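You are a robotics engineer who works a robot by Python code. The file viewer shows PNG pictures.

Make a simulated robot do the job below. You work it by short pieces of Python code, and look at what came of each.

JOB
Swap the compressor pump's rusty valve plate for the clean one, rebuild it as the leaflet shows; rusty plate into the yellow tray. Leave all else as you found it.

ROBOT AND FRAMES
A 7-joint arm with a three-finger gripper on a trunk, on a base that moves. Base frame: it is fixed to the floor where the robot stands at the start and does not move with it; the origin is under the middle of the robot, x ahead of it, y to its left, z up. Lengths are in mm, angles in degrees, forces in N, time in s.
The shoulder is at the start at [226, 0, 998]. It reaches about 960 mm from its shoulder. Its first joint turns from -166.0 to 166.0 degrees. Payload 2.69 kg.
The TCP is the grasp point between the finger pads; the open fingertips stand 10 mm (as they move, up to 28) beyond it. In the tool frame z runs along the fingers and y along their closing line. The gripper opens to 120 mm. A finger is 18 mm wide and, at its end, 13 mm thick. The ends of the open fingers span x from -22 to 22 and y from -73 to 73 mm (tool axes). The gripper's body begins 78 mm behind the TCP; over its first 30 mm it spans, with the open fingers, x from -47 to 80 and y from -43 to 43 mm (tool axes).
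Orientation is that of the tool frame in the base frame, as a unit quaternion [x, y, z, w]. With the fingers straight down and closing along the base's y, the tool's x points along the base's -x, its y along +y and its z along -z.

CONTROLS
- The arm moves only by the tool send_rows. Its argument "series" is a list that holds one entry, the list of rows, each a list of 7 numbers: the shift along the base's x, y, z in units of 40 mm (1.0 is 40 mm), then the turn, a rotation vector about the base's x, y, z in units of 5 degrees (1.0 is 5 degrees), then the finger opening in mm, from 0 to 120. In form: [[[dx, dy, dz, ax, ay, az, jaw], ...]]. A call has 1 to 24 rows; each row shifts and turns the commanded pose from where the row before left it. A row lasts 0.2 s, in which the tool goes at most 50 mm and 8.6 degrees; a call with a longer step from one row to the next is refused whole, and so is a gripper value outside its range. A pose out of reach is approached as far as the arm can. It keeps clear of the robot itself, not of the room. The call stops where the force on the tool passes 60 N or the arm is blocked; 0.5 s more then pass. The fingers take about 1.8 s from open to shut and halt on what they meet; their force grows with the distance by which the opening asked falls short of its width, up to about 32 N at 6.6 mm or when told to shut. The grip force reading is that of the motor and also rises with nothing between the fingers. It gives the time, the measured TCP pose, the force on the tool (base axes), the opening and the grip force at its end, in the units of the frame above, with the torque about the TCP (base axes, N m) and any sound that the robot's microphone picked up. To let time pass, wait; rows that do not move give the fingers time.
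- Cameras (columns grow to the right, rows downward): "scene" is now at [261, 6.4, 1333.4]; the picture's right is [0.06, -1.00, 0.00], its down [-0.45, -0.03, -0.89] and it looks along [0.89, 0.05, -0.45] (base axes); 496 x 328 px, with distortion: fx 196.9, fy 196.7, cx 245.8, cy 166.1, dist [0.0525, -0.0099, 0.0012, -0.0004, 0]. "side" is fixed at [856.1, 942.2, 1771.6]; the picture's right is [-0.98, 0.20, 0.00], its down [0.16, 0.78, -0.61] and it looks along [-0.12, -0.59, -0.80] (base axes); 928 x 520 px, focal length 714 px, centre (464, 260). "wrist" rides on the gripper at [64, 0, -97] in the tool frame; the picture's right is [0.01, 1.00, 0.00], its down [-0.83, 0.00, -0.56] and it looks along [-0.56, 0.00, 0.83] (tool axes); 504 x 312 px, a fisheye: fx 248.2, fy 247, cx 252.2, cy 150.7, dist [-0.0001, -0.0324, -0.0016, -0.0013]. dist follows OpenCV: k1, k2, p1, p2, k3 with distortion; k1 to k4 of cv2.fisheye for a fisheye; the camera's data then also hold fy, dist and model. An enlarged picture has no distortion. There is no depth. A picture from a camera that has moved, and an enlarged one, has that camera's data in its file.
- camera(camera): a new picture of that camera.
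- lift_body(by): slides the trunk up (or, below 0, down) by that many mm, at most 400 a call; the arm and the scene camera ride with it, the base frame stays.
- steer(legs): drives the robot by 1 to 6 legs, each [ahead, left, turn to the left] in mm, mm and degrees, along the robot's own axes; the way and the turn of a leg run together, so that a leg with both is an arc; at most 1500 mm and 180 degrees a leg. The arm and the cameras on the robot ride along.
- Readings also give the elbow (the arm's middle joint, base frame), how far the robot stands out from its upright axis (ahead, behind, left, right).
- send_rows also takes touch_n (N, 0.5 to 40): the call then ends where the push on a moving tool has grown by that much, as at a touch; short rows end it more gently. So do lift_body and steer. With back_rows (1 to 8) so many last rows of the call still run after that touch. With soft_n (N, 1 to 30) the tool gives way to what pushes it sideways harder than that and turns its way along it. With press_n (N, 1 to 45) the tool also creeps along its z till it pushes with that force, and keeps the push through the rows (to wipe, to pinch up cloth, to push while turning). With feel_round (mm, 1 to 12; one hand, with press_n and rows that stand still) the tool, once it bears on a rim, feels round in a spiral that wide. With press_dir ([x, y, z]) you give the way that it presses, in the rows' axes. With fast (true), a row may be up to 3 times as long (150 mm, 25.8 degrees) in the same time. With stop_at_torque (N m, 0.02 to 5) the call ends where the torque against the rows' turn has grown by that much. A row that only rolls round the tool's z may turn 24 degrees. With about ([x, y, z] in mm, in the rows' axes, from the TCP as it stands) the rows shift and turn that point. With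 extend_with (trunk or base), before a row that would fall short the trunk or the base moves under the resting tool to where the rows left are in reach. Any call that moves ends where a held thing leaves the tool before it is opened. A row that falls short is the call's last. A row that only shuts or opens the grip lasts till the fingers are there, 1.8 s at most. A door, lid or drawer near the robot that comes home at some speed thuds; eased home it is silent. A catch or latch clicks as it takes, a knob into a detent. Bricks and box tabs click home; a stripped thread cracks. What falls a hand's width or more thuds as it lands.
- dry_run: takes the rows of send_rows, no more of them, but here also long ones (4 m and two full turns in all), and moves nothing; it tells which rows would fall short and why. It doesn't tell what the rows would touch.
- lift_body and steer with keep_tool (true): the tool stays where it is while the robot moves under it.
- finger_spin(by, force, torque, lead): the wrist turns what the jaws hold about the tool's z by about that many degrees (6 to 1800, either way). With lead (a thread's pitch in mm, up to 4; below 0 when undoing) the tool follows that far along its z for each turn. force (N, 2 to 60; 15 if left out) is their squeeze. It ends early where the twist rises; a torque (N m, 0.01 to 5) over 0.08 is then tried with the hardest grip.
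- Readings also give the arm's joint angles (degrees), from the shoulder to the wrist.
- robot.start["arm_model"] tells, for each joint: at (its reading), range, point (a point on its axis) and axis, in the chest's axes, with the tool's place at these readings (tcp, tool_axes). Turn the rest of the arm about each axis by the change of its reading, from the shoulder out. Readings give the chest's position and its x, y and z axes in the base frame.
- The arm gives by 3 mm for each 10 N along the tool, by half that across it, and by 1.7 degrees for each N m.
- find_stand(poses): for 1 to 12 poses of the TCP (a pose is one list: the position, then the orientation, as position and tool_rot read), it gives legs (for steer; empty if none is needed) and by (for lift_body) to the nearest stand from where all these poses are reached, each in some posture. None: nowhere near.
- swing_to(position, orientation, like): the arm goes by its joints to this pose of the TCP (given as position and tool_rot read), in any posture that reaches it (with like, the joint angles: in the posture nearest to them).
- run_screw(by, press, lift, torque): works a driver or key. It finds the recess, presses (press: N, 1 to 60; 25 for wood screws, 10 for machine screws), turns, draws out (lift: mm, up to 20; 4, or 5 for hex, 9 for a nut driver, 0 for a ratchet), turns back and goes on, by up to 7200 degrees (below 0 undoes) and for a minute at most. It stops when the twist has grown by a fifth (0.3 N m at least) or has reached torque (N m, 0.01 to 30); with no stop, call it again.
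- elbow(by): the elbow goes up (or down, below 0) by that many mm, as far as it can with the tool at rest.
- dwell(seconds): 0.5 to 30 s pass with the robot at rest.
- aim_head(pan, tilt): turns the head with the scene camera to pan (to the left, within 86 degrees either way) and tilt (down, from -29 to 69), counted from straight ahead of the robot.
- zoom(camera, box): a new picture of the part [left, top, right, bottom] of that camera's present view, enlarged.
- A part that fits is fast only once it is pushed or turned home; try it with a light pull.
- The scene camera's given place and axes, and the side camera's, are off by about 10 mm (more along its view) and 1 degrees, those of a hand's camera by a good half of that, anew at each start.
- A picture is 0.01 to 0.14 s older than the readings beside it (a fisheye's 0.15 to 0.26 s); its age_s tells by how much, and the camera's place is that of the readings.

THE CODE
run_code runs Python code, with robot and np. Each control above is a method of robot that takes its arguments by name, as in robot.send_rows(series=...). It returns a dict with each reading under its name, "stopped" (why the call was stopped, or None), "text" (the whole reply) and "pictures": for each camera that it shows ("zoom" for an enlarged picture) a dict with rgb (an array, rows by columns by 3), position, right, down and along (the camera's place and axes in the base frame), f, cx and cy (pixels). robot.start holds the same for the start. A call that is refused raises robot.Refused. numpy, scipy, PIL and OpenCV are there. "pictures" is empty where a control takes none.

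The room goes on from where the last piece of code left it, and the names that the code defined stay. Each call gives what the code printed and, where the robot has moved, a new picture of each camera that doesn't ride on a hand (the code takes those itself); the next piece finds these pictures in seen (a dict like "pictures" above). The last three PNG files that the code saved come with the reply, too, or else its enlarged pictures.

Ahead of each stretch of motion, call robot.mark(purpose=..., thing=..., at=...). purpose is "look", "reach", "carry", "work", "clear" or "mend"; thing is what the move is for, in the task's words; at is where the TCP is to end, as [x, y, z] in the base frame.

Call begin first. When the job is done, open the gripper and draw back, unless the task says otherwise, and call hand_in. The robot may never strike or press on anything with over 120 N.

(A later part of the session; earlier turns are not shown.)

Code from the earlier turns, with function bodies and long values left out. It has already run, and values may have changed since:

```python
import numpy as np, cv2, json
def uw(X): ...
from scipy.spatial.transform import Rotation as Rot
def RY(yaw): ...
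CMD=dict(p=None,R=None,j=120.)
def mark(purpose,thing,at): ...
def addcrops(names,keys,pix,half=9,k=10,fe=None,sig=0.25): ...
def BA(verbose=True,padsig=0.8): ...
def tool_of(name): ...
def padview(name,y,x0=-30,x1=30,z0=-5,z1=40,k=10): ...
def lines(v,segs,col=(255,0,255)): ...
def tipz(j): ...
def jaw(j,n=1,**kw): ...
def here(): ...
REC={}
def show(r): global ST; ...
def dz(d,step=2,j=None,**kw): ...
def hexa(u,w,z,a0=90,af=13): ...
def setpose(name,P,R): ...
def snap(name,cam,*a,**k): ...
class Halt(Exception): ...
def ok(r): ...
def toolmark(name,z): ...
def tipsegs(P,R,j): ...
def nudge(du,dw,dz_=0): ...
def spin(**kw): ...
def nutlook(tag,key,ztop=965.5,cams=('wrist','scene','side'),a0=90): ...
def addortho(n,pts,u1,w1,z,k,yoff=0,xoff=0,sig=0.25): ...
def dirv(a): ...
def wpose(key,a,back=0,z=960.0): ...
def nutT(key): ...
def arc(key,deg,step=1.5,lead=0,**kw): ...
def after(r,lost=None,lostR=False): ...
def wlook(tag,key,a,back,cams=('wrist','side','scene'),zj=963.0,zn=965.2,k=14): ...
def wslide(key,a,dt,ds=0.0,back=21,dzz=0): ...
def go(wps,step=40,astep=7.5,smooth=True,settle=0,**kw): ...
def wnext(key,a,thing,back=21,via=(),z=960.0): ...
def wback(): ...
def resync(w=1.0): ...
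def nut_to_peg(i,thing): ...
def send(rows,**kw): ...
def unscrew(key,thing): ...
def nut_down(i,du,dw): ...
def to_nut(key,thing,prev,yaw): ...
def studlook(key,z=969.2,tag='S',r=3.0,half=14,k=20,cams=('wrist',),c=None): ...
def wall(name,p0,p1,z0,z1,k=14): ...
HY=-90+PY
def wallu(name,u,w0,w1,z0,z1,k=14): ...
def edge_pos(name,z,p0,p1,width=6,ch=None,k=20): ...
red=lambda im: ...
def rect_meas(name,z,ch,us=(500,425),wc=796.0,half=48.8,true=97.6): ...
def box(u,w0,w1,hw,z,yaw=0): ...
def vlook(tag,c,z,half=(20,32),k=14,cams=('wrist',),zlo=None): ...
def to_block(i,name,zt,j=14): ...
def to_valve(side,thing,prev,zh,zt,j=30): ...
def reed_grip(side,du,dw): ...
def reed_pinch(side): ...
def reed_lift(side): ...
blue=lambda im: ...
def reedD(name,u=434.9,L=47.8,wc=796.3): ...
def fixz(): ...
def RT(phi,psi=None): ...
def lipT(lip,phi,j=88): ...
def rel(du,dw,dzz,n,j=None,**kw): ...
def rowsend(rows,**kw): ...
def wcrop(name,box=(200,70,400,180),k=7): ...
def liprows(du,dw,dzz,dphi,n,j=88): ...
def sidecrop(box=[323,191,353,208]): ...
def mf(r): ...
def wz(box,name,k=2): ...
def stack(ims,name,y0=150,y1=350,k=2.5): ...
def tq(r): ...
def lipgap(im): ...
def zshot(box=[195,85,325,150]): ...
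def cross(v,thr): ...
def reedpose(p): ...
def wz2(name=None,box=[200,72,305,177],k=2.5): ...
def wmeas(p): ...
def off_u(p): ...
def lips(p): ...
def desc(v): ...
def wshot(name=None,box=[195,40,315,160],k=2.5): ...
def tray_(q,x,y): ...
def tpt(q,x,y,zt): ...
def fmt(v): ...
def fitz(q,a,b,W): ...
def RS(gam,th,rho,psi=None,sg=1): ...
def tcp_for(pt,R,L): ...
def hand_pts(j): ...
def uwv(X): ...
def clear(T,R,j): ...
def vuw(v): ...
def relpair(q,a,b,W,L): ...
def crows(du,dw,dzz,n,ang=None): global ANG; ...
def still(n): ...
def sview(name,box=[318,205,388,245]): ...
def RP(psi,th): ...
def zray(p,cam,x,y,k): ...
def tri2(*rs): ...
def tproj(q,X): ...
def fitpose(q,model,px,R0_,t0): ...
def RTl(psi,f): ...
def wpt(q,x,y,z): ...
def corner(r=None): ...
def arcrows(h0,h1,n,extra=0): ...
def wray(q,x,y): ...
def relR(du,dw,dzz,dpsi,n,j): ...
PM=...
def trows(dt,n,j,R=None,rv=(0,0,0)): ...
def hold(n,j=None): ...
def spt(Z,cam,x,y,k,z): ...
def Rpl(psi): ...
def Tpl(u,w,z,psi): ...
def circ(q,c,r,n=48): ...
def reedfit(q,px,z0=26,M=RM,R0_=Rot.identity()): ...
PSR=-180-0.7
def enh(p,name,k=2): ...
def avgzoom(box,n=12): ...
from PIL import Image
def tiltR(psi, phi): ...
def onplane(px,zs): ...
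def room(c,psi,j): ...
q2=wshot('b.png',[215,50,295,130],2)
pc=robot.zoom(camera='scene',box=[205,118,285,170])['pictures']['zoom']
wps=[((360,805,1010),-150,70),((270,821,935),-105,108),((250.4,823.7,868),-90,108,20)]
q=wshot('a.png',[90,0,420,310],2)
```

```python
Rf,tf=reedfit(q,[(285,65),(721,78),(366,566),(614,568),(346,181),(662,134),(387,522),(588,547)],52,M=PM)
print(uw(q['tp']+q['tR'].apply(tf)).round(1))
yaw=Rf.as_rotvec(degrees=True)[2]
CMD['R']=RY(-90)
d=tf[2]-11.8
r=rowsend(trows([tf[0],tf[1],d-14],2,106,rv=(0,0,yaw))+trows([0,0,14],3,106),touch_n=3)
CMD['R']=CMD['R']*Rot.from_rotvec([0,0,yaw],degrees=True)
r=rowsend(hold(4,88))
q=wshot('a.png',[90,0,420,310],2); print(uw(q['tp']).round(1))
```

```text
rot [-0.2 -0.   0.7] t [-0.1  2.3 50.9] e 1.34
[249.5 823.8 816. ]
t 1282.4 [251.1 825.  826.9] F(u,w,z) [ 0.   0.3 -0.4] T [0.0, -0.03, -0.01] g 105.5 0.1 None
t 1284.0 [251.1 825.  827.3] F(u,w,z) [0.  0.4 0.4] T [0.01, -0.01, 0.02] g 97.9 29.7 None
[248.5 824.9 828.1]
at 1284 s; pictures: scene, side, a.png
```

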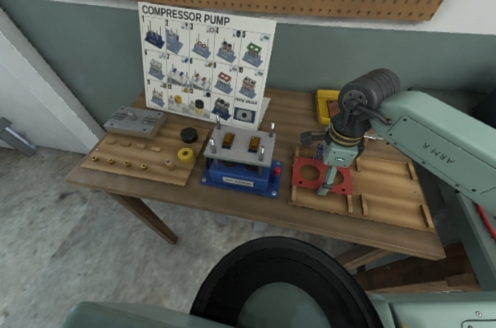

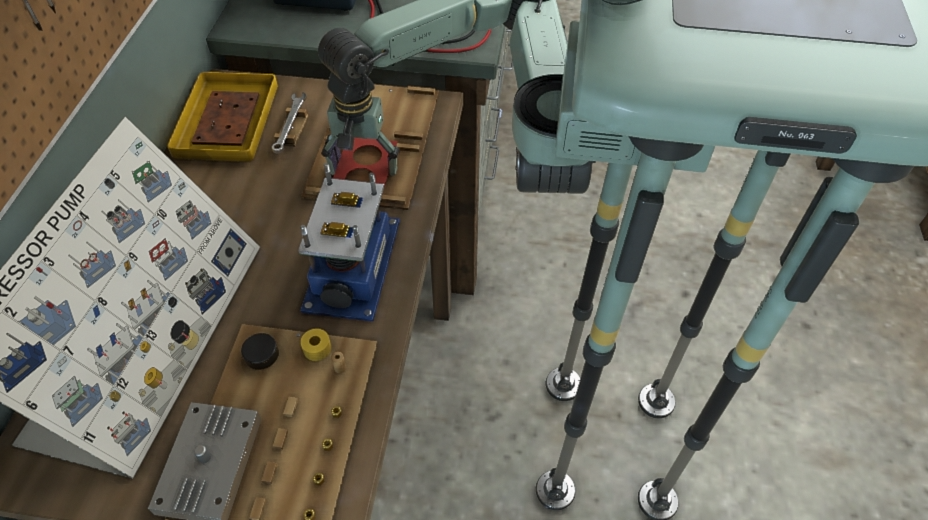

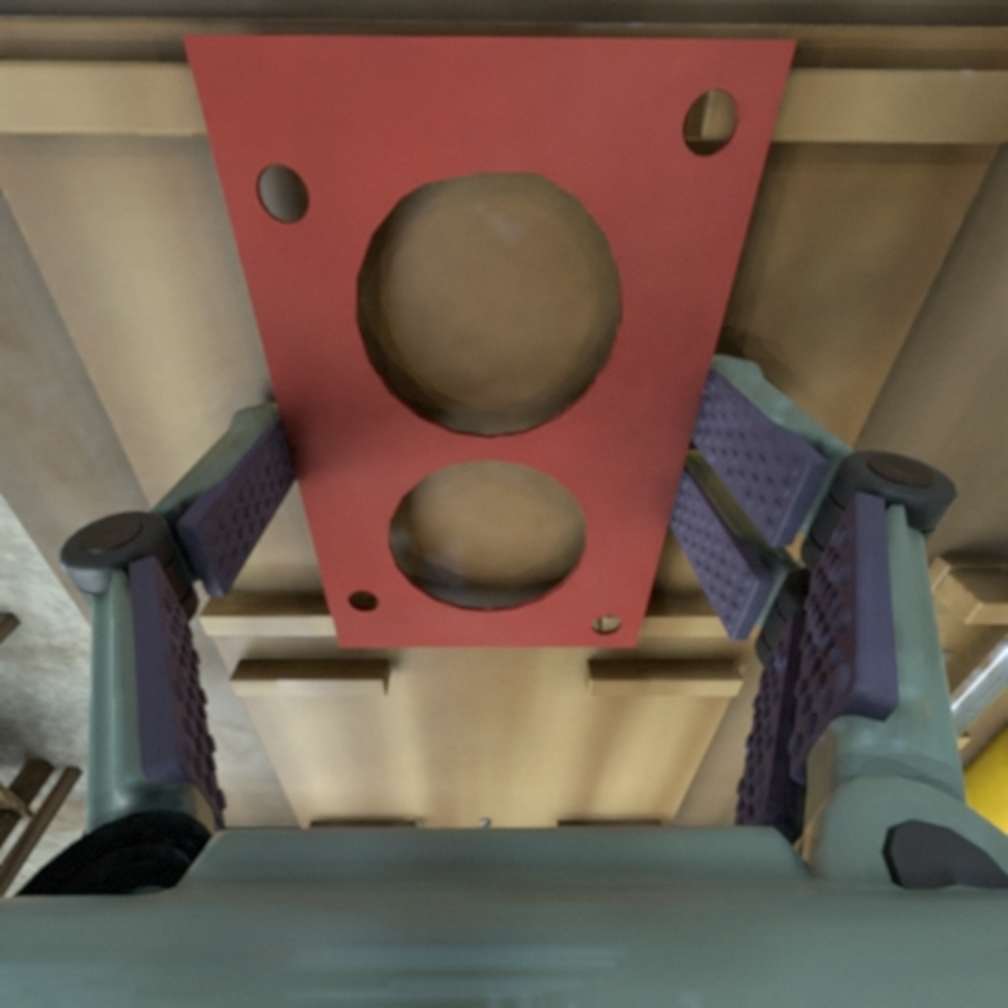

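```python
Rf,tf=reedfit(q,[(184,35),(796,41),(339,647),(637,646),(283,194),(711,121),(363,601),(606,624)],12,M=PM)
yaw=Rf.as_rotvec(degrees=True)[2]
Rg=RY(HY+0.05)*Rot.from_rotvec([0,0,-yaw],degrees=True)
T=tcp_for((465.7,796.4,969.2+3.5+2),Rg,tf); print(np.round(T,1))
mark('carry','red gasket',(T[0],T[1],939))
CMD['j']=88
wps=[((251,825,850),None,88,10),((275,818,950),Rg,88,25),((320,808,1002),Rg,88,25),((450,797,1008),Rg,88,28),(T,Rg,88,12)]
r=go(wps,settle=3)
q=wshot('a.png',[90,0,420,310],2); print(uw(q['tp']).round(1))
qa=wshot('b.png',[125,0,185,60],2); qb=wshot('c.png',[320,0,380,60],2)
```

```text
rot [-0.1 -0.  -0.2] t [ 0.5  0.1 12.6] e 1.79
[465.2 796.3 987.3]
t1288.9 read [464.8, 796.1, 988.4] F [0.4, 0.2, -0.6] T [-0.01, -0.01, -0.03] g 97.9 29.9 J [53, 115, -62, 124, -54, 97, -12]
    mean force: [0.12, 0.13, -0.1]
    est [464.05, 796.22, 988.33] rot [-0.07, 0.03, -90.18] resid [-1.6, -0.1, 1.5] [-0.11, -0.05, 0.55]
[462.3 796.3 989.1]
at 1289 s; pictures: scene, side, a.png, b.png, c.png
```

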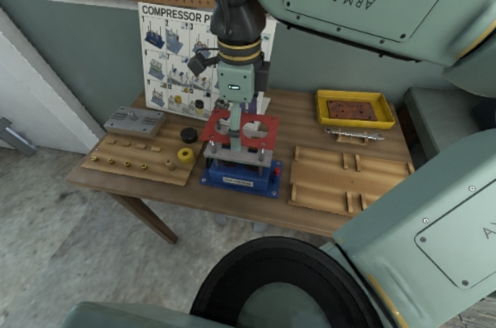

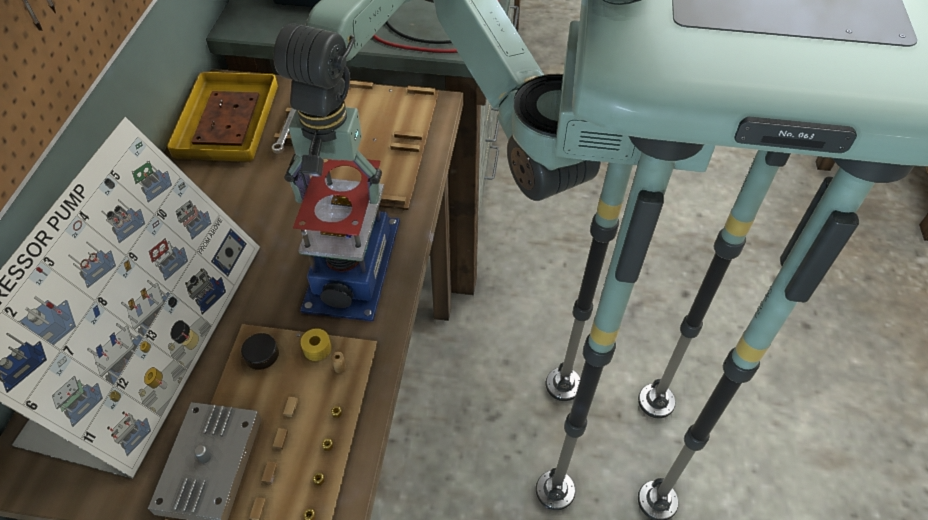

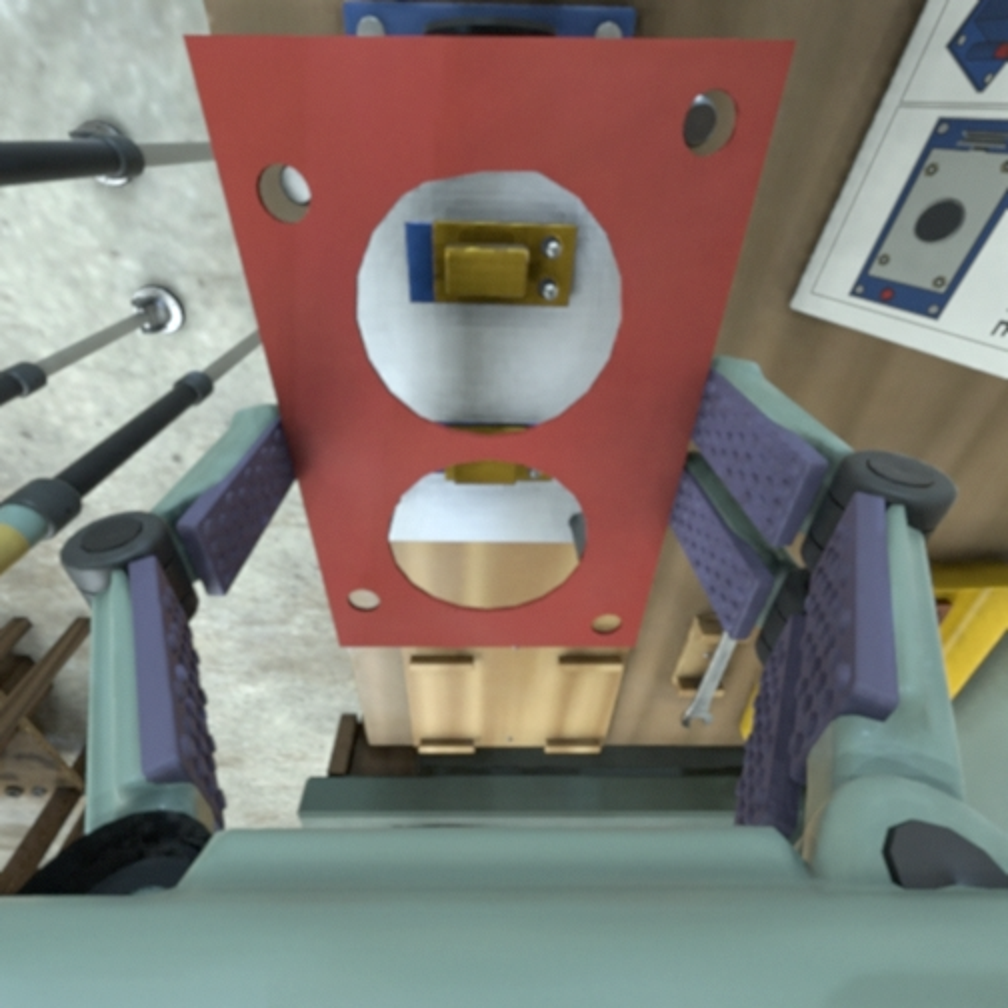

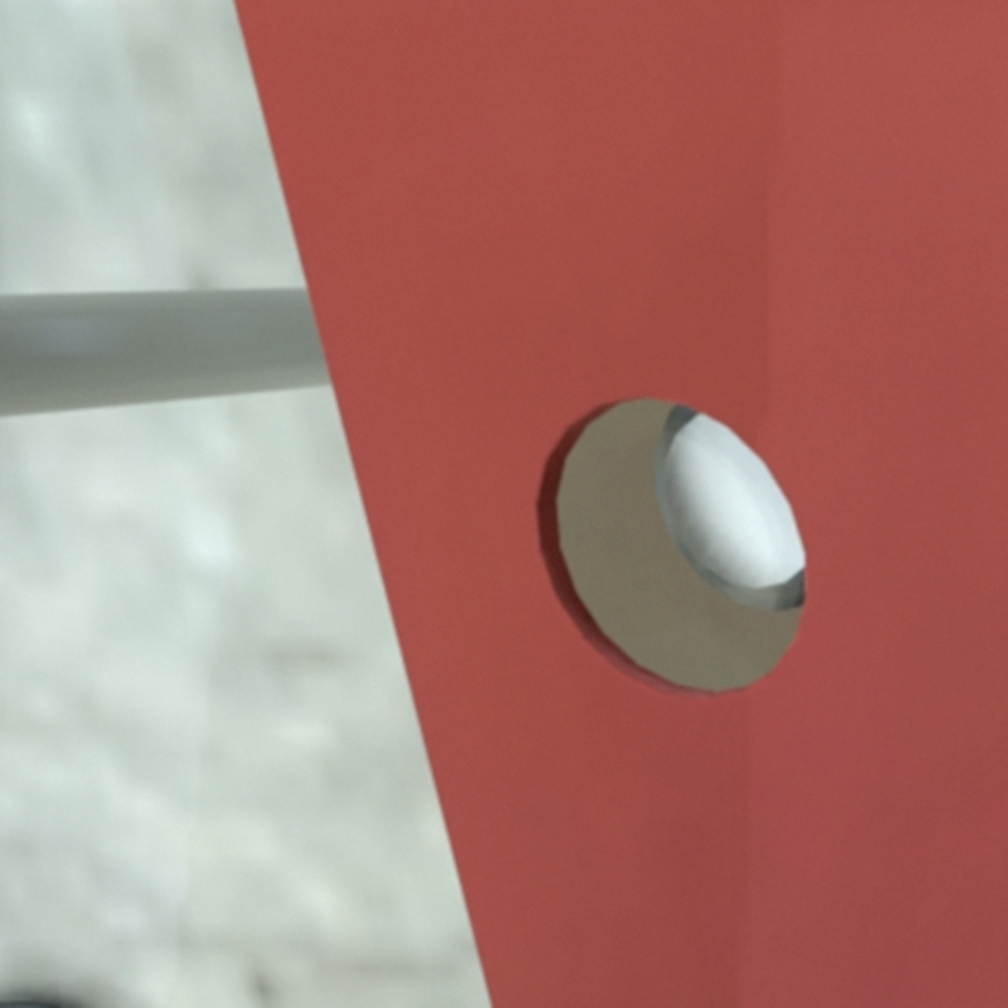

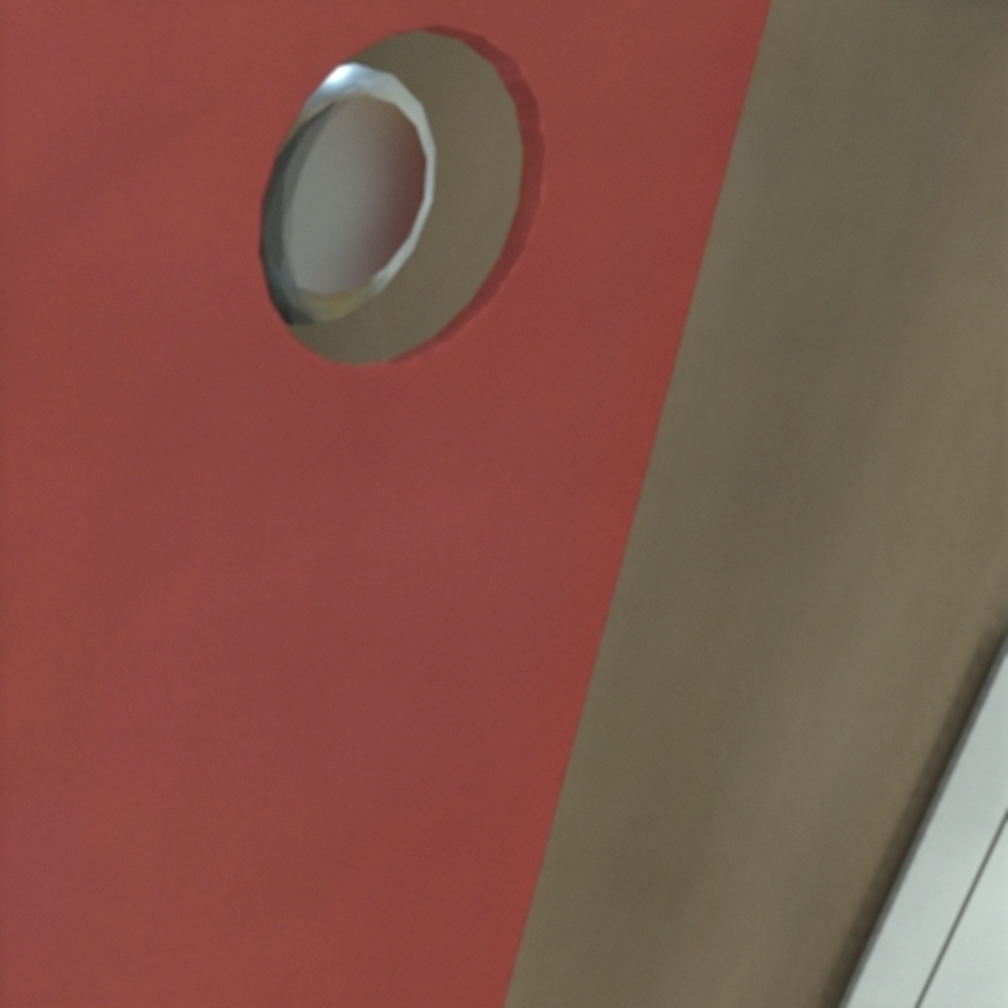

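```python
def cfit(q,px,z):
    P=np.array([tpt(q,*p,z)[:2] for p in px]); A=np.c_[2*P,np.ones(len(P))]; s=np.linalg.lstsq(A,(P**2).sum(1),rcond=None)[0]
    return s[:2],np.sqrt(s[2]+s[:2]@s[:2])
hF=cfit(qa,[(537,505),(560,440),(645,398),(740,440),(806,570),(775,660),(705,695),(620,665),(555,590)],12.6)
hR=cfit(qb,[(435,25),(505,55),(547,160),(520,270),(440,348),(365,367),(290,325),(259,235),(300,120),(360,50)],12.6)
print(hF,hR,np.linalg.norm(hF[0]-hR[0]))
for z in (18,19,20):
    sF=cfit(qa,[(666,465),(672,510),(700,562),(735,583),(770,588),(803,567),(695,412)],z)
    sR=cfit(qb,[(360,94),(410,110),(426,160),(415,230),(370,280),(320,293),(290,260),(285,200),(310,135)],z)
    print(z,sF,sR,round(np.linalg.norm(sF[0]-sR[0]),2),(sF[0]-hF[0]).round(2),(sR[0]-hR[0]).round(2))
```

```text
(array([ 54.7, -38.4]), np.float64(4.774382001878462)) (array([65.8, 38.2]), np.float64(4.853542758708105)) 77.38368703893228
18 (array([ 56. , -37.1]), np.float64(2.9997986514597326)) (array([66.2, 38.3]), np.float64(2.7765138934410327)) 76.1 [1.4 1.3] [0.4 0.1]
19 (array([ 56. , -37.4]), np.float64(3.0266764712574683)) (array([66.2, 38.7]), np.float64(2.801391109803197)) 76.79 [1.3 1. ] [0.4 0.5]
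20 (array([ 55.9, -37.7]), np.float64(3.053554291055861)) (array([66.2, 39. ]), np.float64(2.8262683261648704)) 77.47 [1.3 0.7] [0.4 0.8]
at 1289 s; pictures: none, as the robot has not moved
```

```python
CMD['R']=Rg
r=rowsend(trows([0.8,0.2,2],1,88,rv=(0,0,0.5))+hold(1,88)+trows([0,0,9],4,88)+trows([0,0,36.5],8,88),touch_n=3.5)
CMD['R']=CMD['R']*Rot.from_rotvec([0,0,0.5],degrees=True)
q=wshot('a.png',[90,0,420,310],2); print(uw(q['tp']).round(1))
sview('b.png',[280,175,400,275])
```

```text
t 1292.3 [465.1 797.1 945.3] F(u,w,z) [-0.1 -0.6  1. ] T [-0.03, 0.03, 0.03] g 97.9 30.2 stopped in row 14: the force on the tool changed by as much as was asked; the commanded pose now lies on the row's line, as far along as the tool got
[464.9 796.7 946.8]
at 1292 s; pictures: scene, side, a.png, b.png
```

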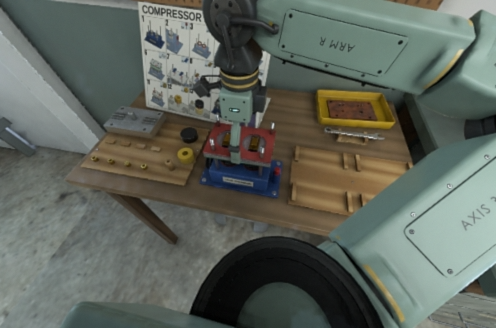

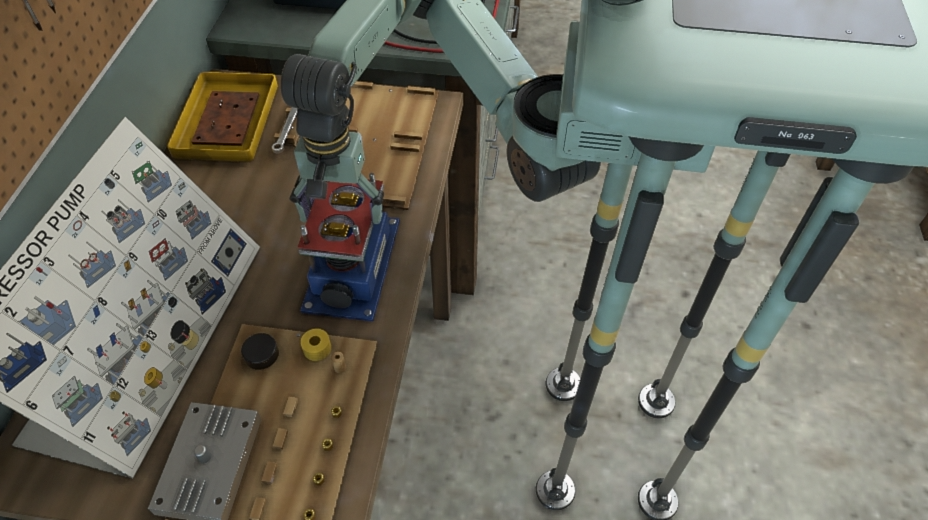

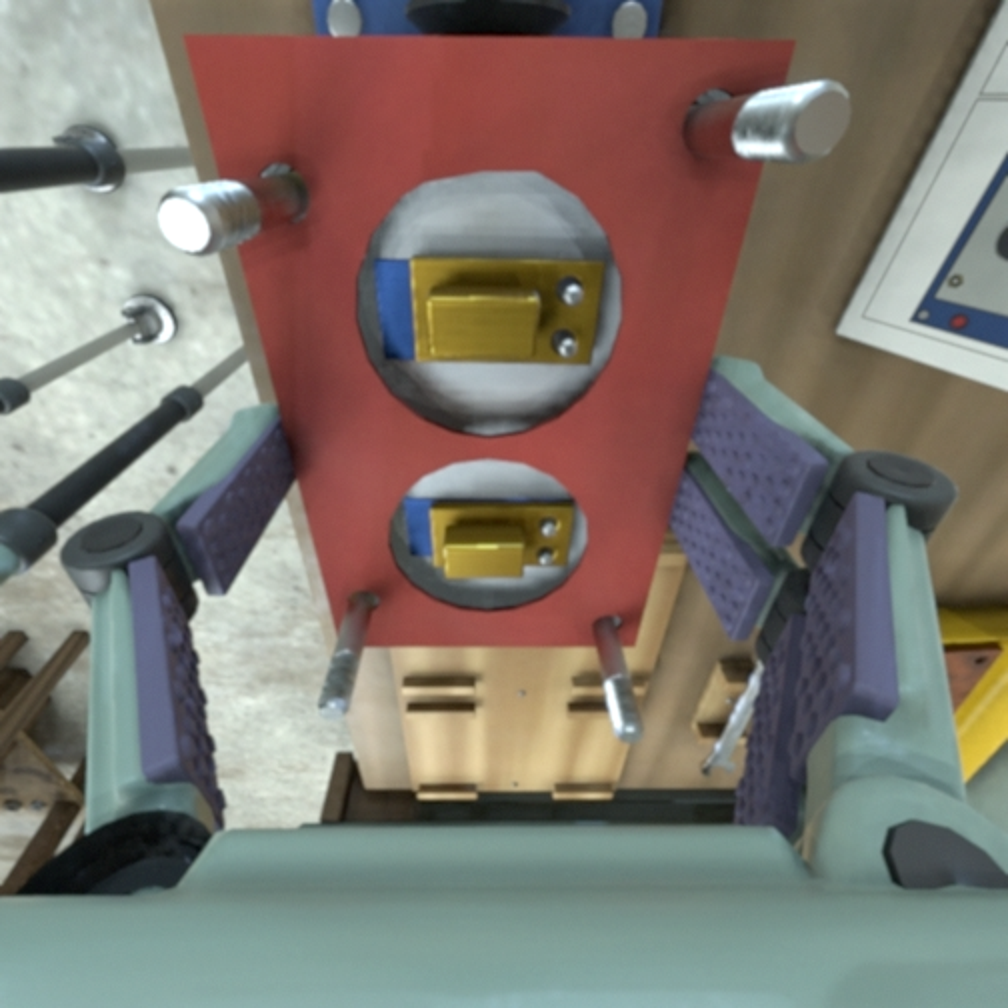

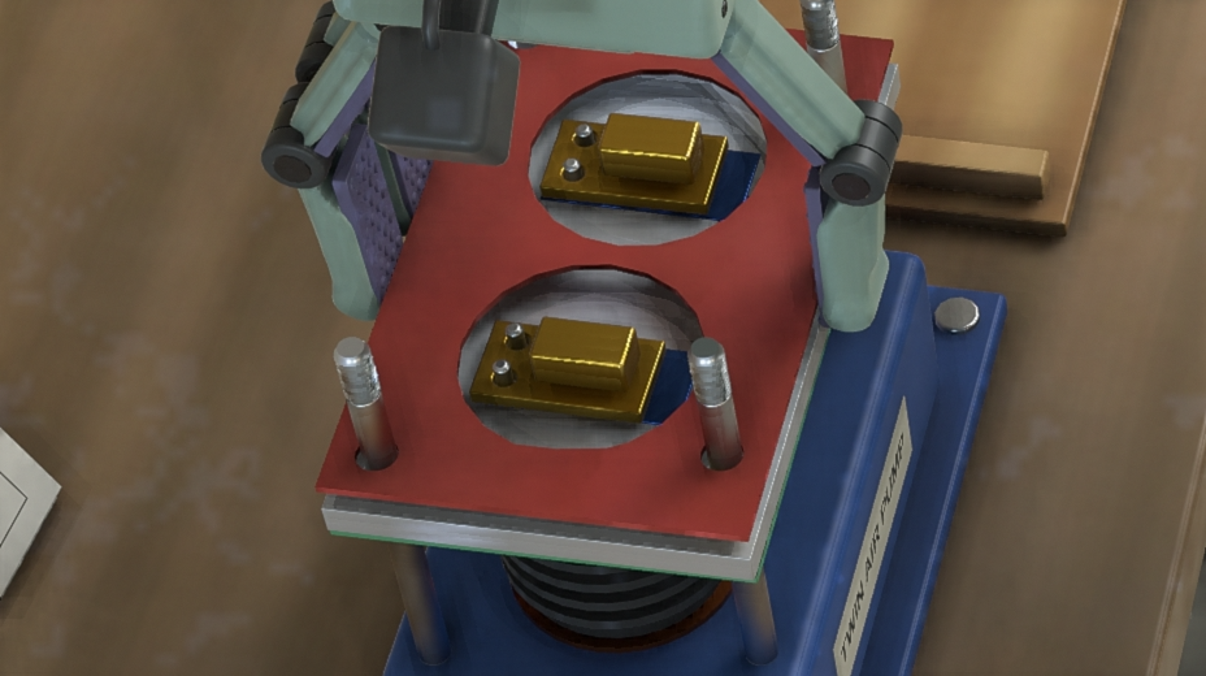

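```python
REC['gasket_in']=(uw(q['tp']),q['tR'])
mark('clear','red gasket',(465,797,1005))
r=rowsend(hold(2,107)+trows([0,0,-10],1,107)+trows([0,0,-48],2,107)+hold(3,107))
q=wshot('a.png',[150,0,350,200],2)
sview('b.png',[295,175,385,262])
pc=robot.zoom(camera='scene',box=[198,120,282,175])['pictures']['zoom']
Image.fromarray(pc['rgb']).resize((pc['rgb'].shape[1]*2,pc['rgb'].shape[0]*2),Image.LANCZOS).save('c.png')
```

```text
t 1294.3 [ 465.9  797.5 1003.7] F(u,w,z) [ 0.4 -0.8  0.1] T [0.03, -0.02, 0.0] g 106.9 0.0 None
at 1294 s; pictures: scene, side, a.png, b.png, c.png
```

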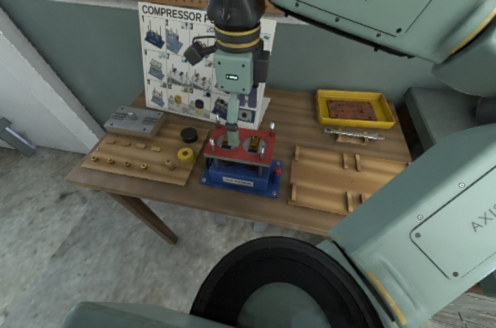

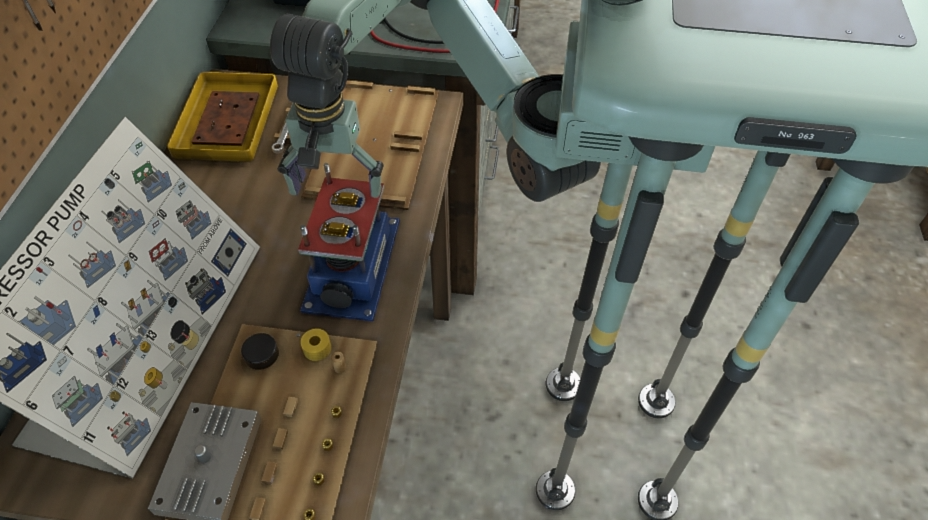

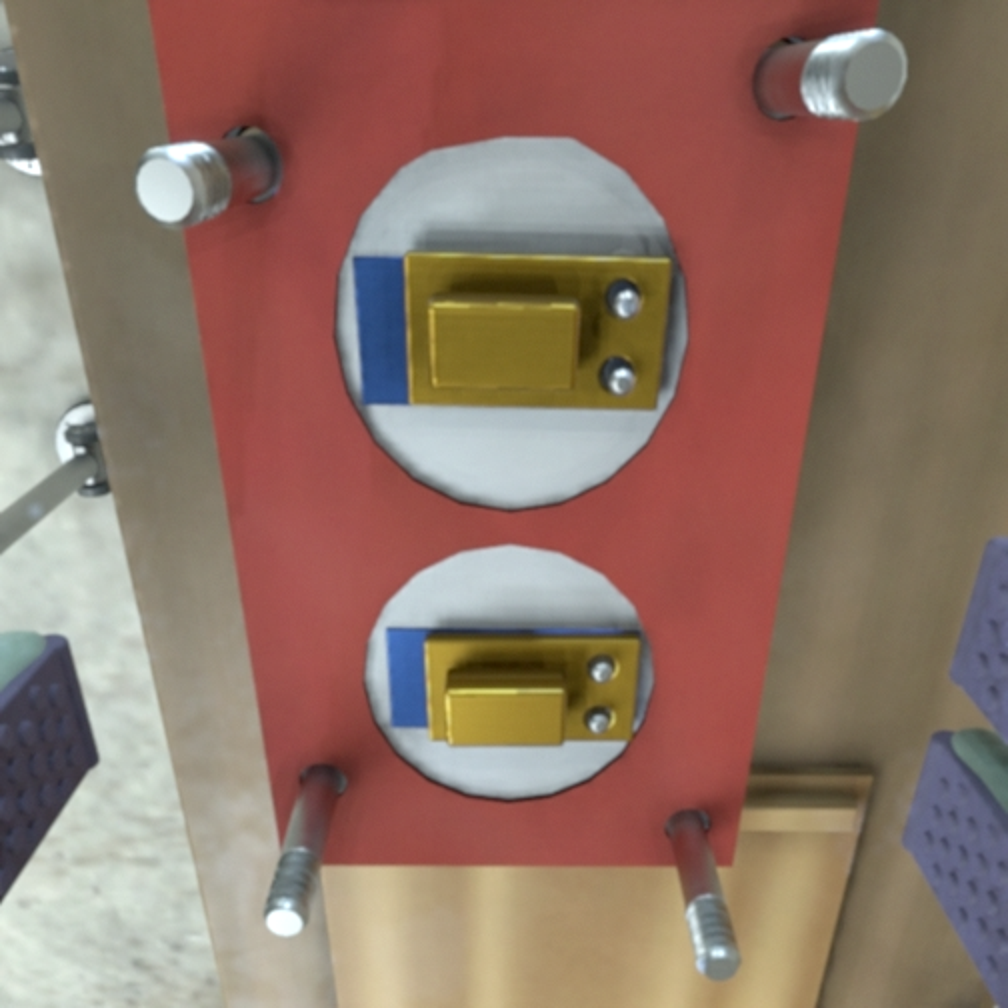

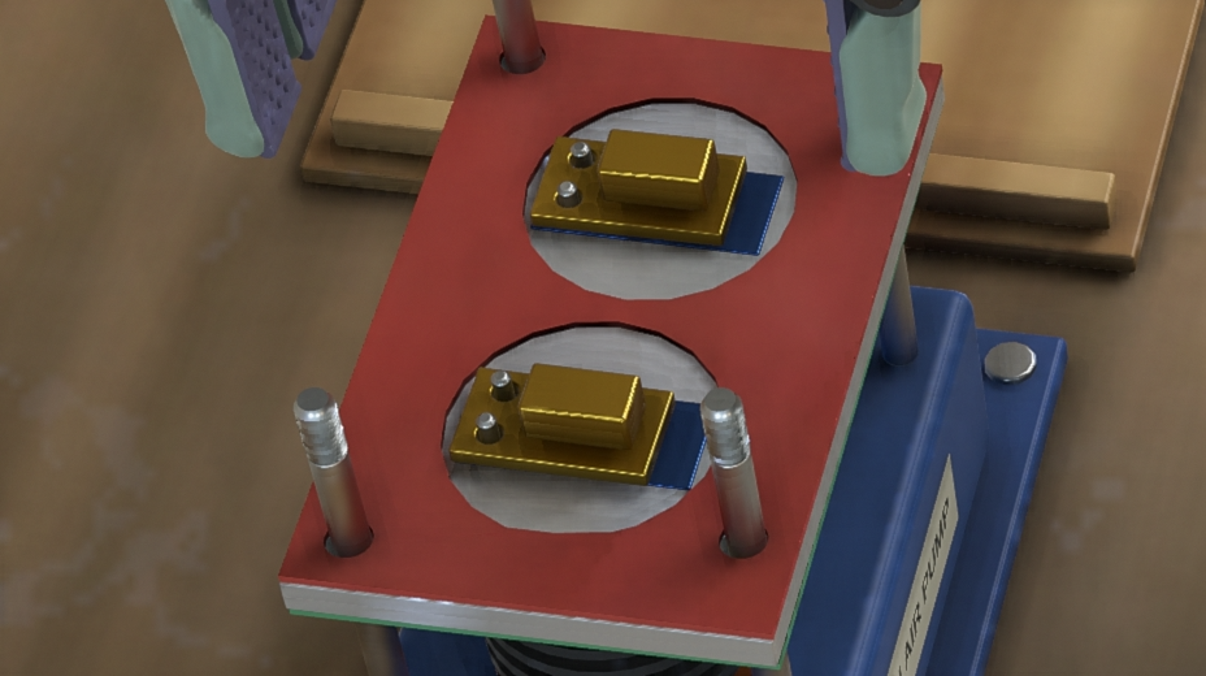

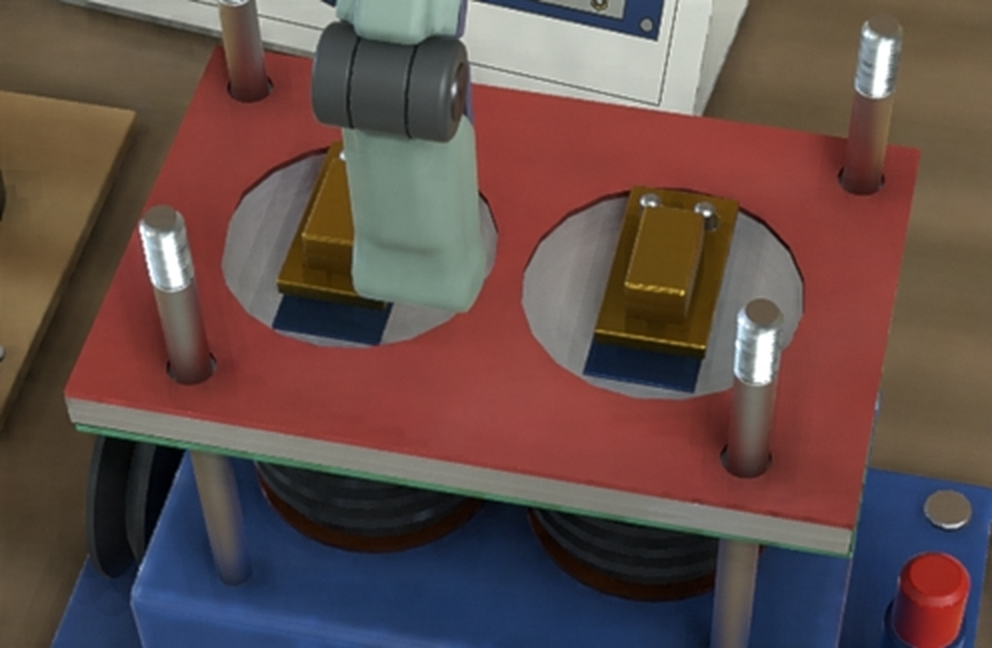

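```python
CMD['j']=107
mark('reach','head',(841.8,906,835.5))
wps=[((560,820,1008),-90,108),((780,892,945),-90,108),((841.8,906,895),-90,108,25),((841.8,906,872),-90,108,15)]
r=go(wps,step=44,settle=3)
q=wshot('a.png',[90,0,420,310],2); print(uw(q['tp']).round(1))
```

```text
t1298.4 read [841.9, 905.8, 873.0] F [-0.3, -1.3, 0.8] T [0.0, 0.01, -0.04] g 106.9 0.1 J [-17, 105, -95, 64, -75, 92, -11]
    mean force: [-0.17, 0.05, -0.02]
    est [841.57, 905.75, 872.71] rot [-0.13, 0.12, -89.75] resid [-0.3, -0.3, 1.0] [-0.28, -0.01, 0.42]
[841.  905.5 873. ]
at 1298 s; pictures: scene, side, a.png
```

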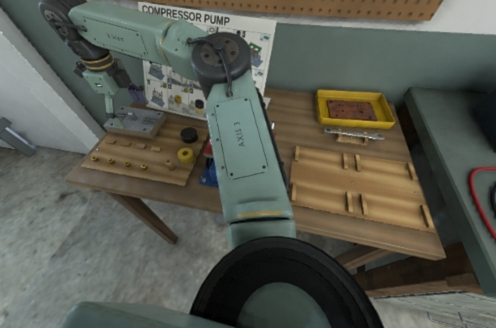

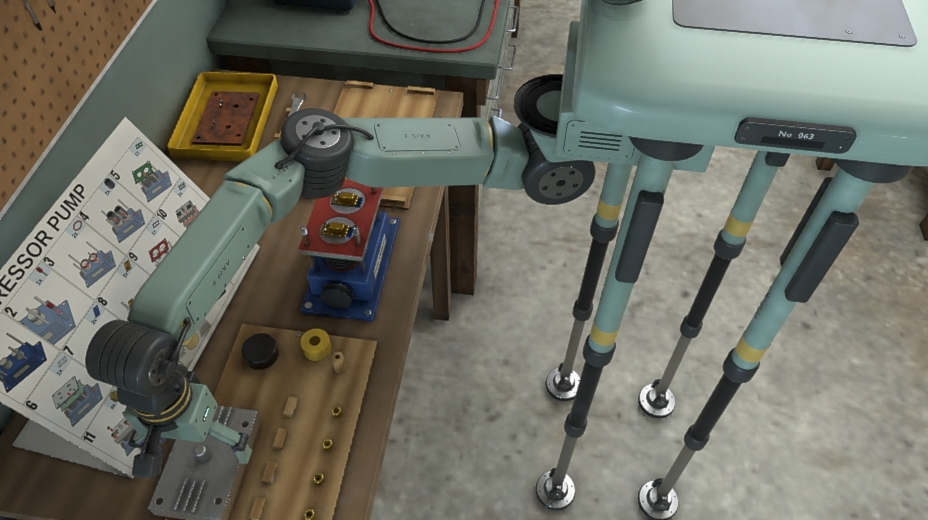

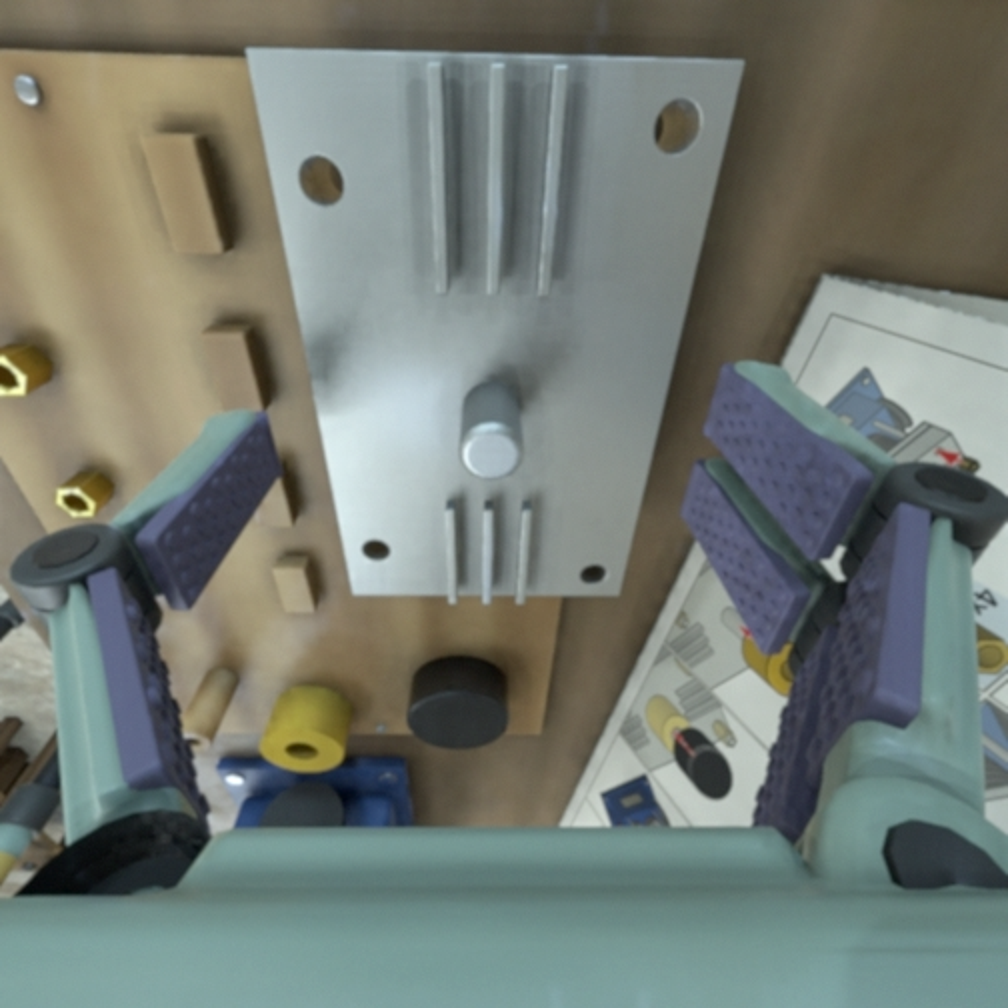

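```python
Rf,tf=reedfit(q,[(246,46),(744,60),(353,595),(620,595),(321,180),(678,126),(375,549),(593,574)],34,M=PM)
print(uw(q['tp']+q['tR'].apply(tf)).round(1))
yaw=Rf.as_rotvec(degrees=True)[2]
CMD['R']=RY(-90)
d=tf[2]+3.5
r=rowsend(trows([tf[0],tf[1],8],1,107,rv=(0,0,yaw))+trows([0,0,d-8],4,107),touch_n=3)
CMD['R']=CMD['R']*Rot.from_rotvec([0,0,yaw],degrees=True)
if not r['stopped']:
    r=rowsend(hold(4,86))
    mark('carry','head',(465.5,796.4,950))
    r=rowsend(rel(0,0,6,3,86)+rel(0,0,10,2,86)+hold(3,86))
q=wshot('a.png',[90,0,420,310],2); print(uw(q['tp']).round(1))
```

```text
rot [0.2 0.  0.6] t [ 1.2  0.8 34.8] e 1.41
[842.1 906.4 838.1]
t 1300.4 [842.3 904.6 833. ] F(u,w,z) [-0.4  0.4  0.6] T [0.0, 0.02, -0.01] g 106.9 0.1 None
t 1301.8 [842.4 904.9 833.1] F(u,w,z) [-0.2  0.7  0.1] T [0.16, 0.0, -0.06] g 98.0 32.0 None
t 1303.5 [843.  905.  850.2] F(u,w,z) [-0.4  0.  -8.2] T [-0.01, -0.02, -0.02] g 98.0 32.1 None
[841.8 905.1 851.1]
at 1304 s; pictures: scene, side, a.png
```

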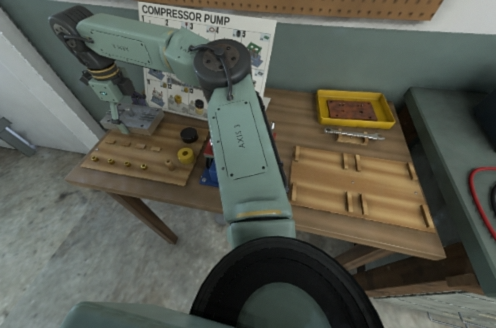

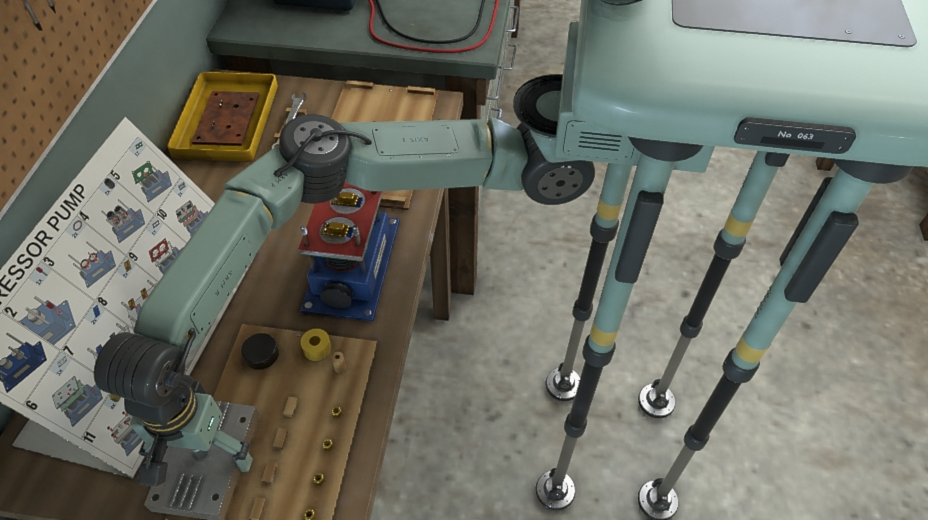

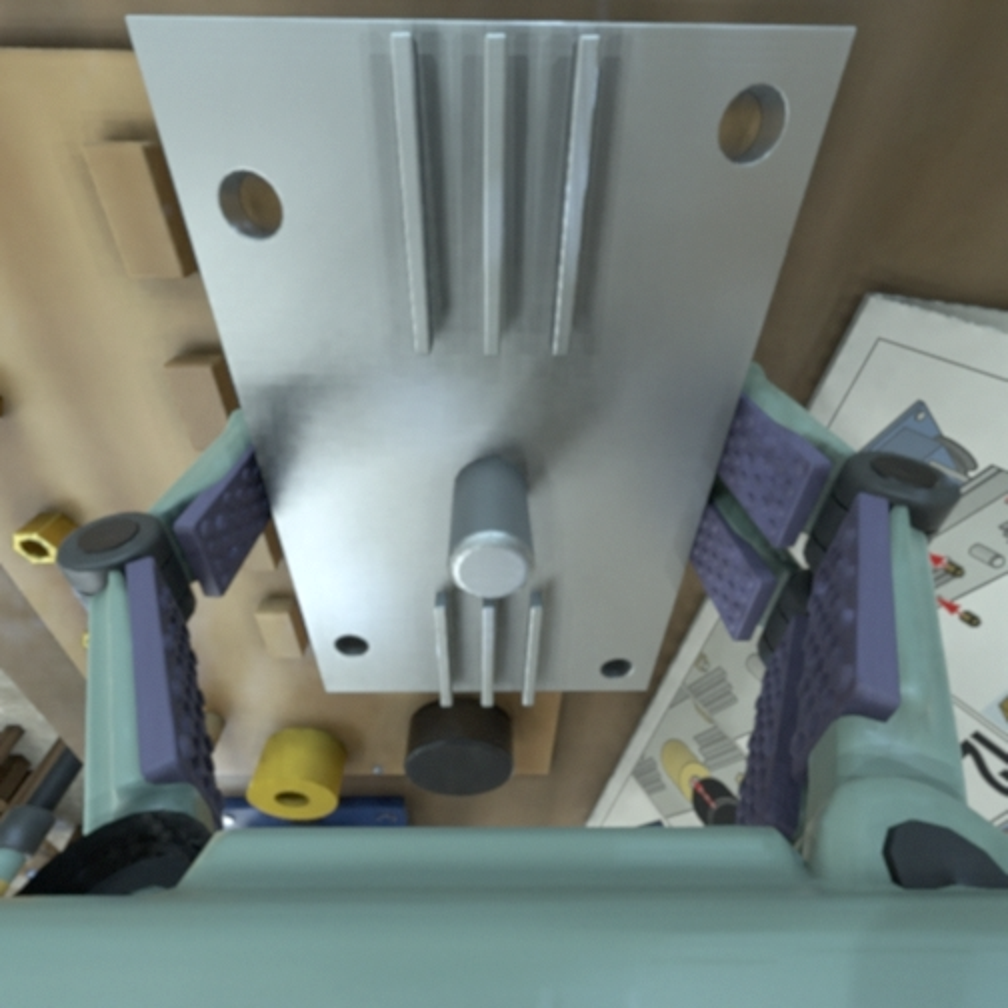

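```python
Rf,tf=reedfit(q,[(126,14),(856,27),(327,690),(645,689),(251,204),(754,123),(351,645),(616,667)],-3,M=PM)
yaw=Rf.as_rotvec(degrees=True)[2]
Rh=RY(HY-0.2)*Rot.from_rotvec([0,0,-yaw],degrees=True)
T=tcp_for((466.0,796.4,969.2+4.5+26),Rh,tf); print(np.round(T,1))
CMD['j']=86
wps=[((835,900,875),Rh,86,12),((770,868,960),Rh,86,20),((670,830,1012),Rh,86,24),((500,799,1018),Rh,86,24),((T[0]+2,T[1],1010),Rh,86,14),(T,Rh,86,8)]
r=go(wps,settle=3)
q=wshot('a.png',[90,0,420,310],2); print(uw(q['tp']).round(1))
ps=robot.zoom(camera='side',box=[285,195,385,265])['pictures']['zoom']; Image.fromarray(ps['rgb']).save('b.png')
pc=robot.zoom(camera='scene',box=[195,105,285,170])['pictures']['zoom']
Image.fromarray(pc['rgb']).resize((pc['rgb'].shape[1]*2,pc['rgb'].shape[0]*2),Image.LANCZOS).save('c.png')
```

```text
rot [0.2 0.2 0.1] t [ 0.1  0.1 -3.2] e 2.09
[465.9 796.3 996.5]
t1308.8 read [490.4, 800.3, 1015.9] F [0.6, 0.1, -7.8] T [0.03, -0.03, 0.0] g 98.0 32.0 J [43, 109, -58, 119, -56, 106, -5]
    est [489.3, 798.09, 1015.33] rot [0.0, 0.0, -90.43] (loaded)
t1310.4 read [468.1, 798.4, 995.8] F [-0.1, 0.9, -7.0] T [-0.02, 0.01, 0.01] g 98.0 32.1 J [49, 110, -60, 123, -57, 103, -8]
    mean force: [0.16, 0.07, -7.87]
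    est [465.9, 796.27, 996.48] rot [0.0, 0.0, -90.43] (loaded)
[465.2 798.1 996.4]
at 1310 s; pictures: scene, side, a.png, b.png, c.png
```

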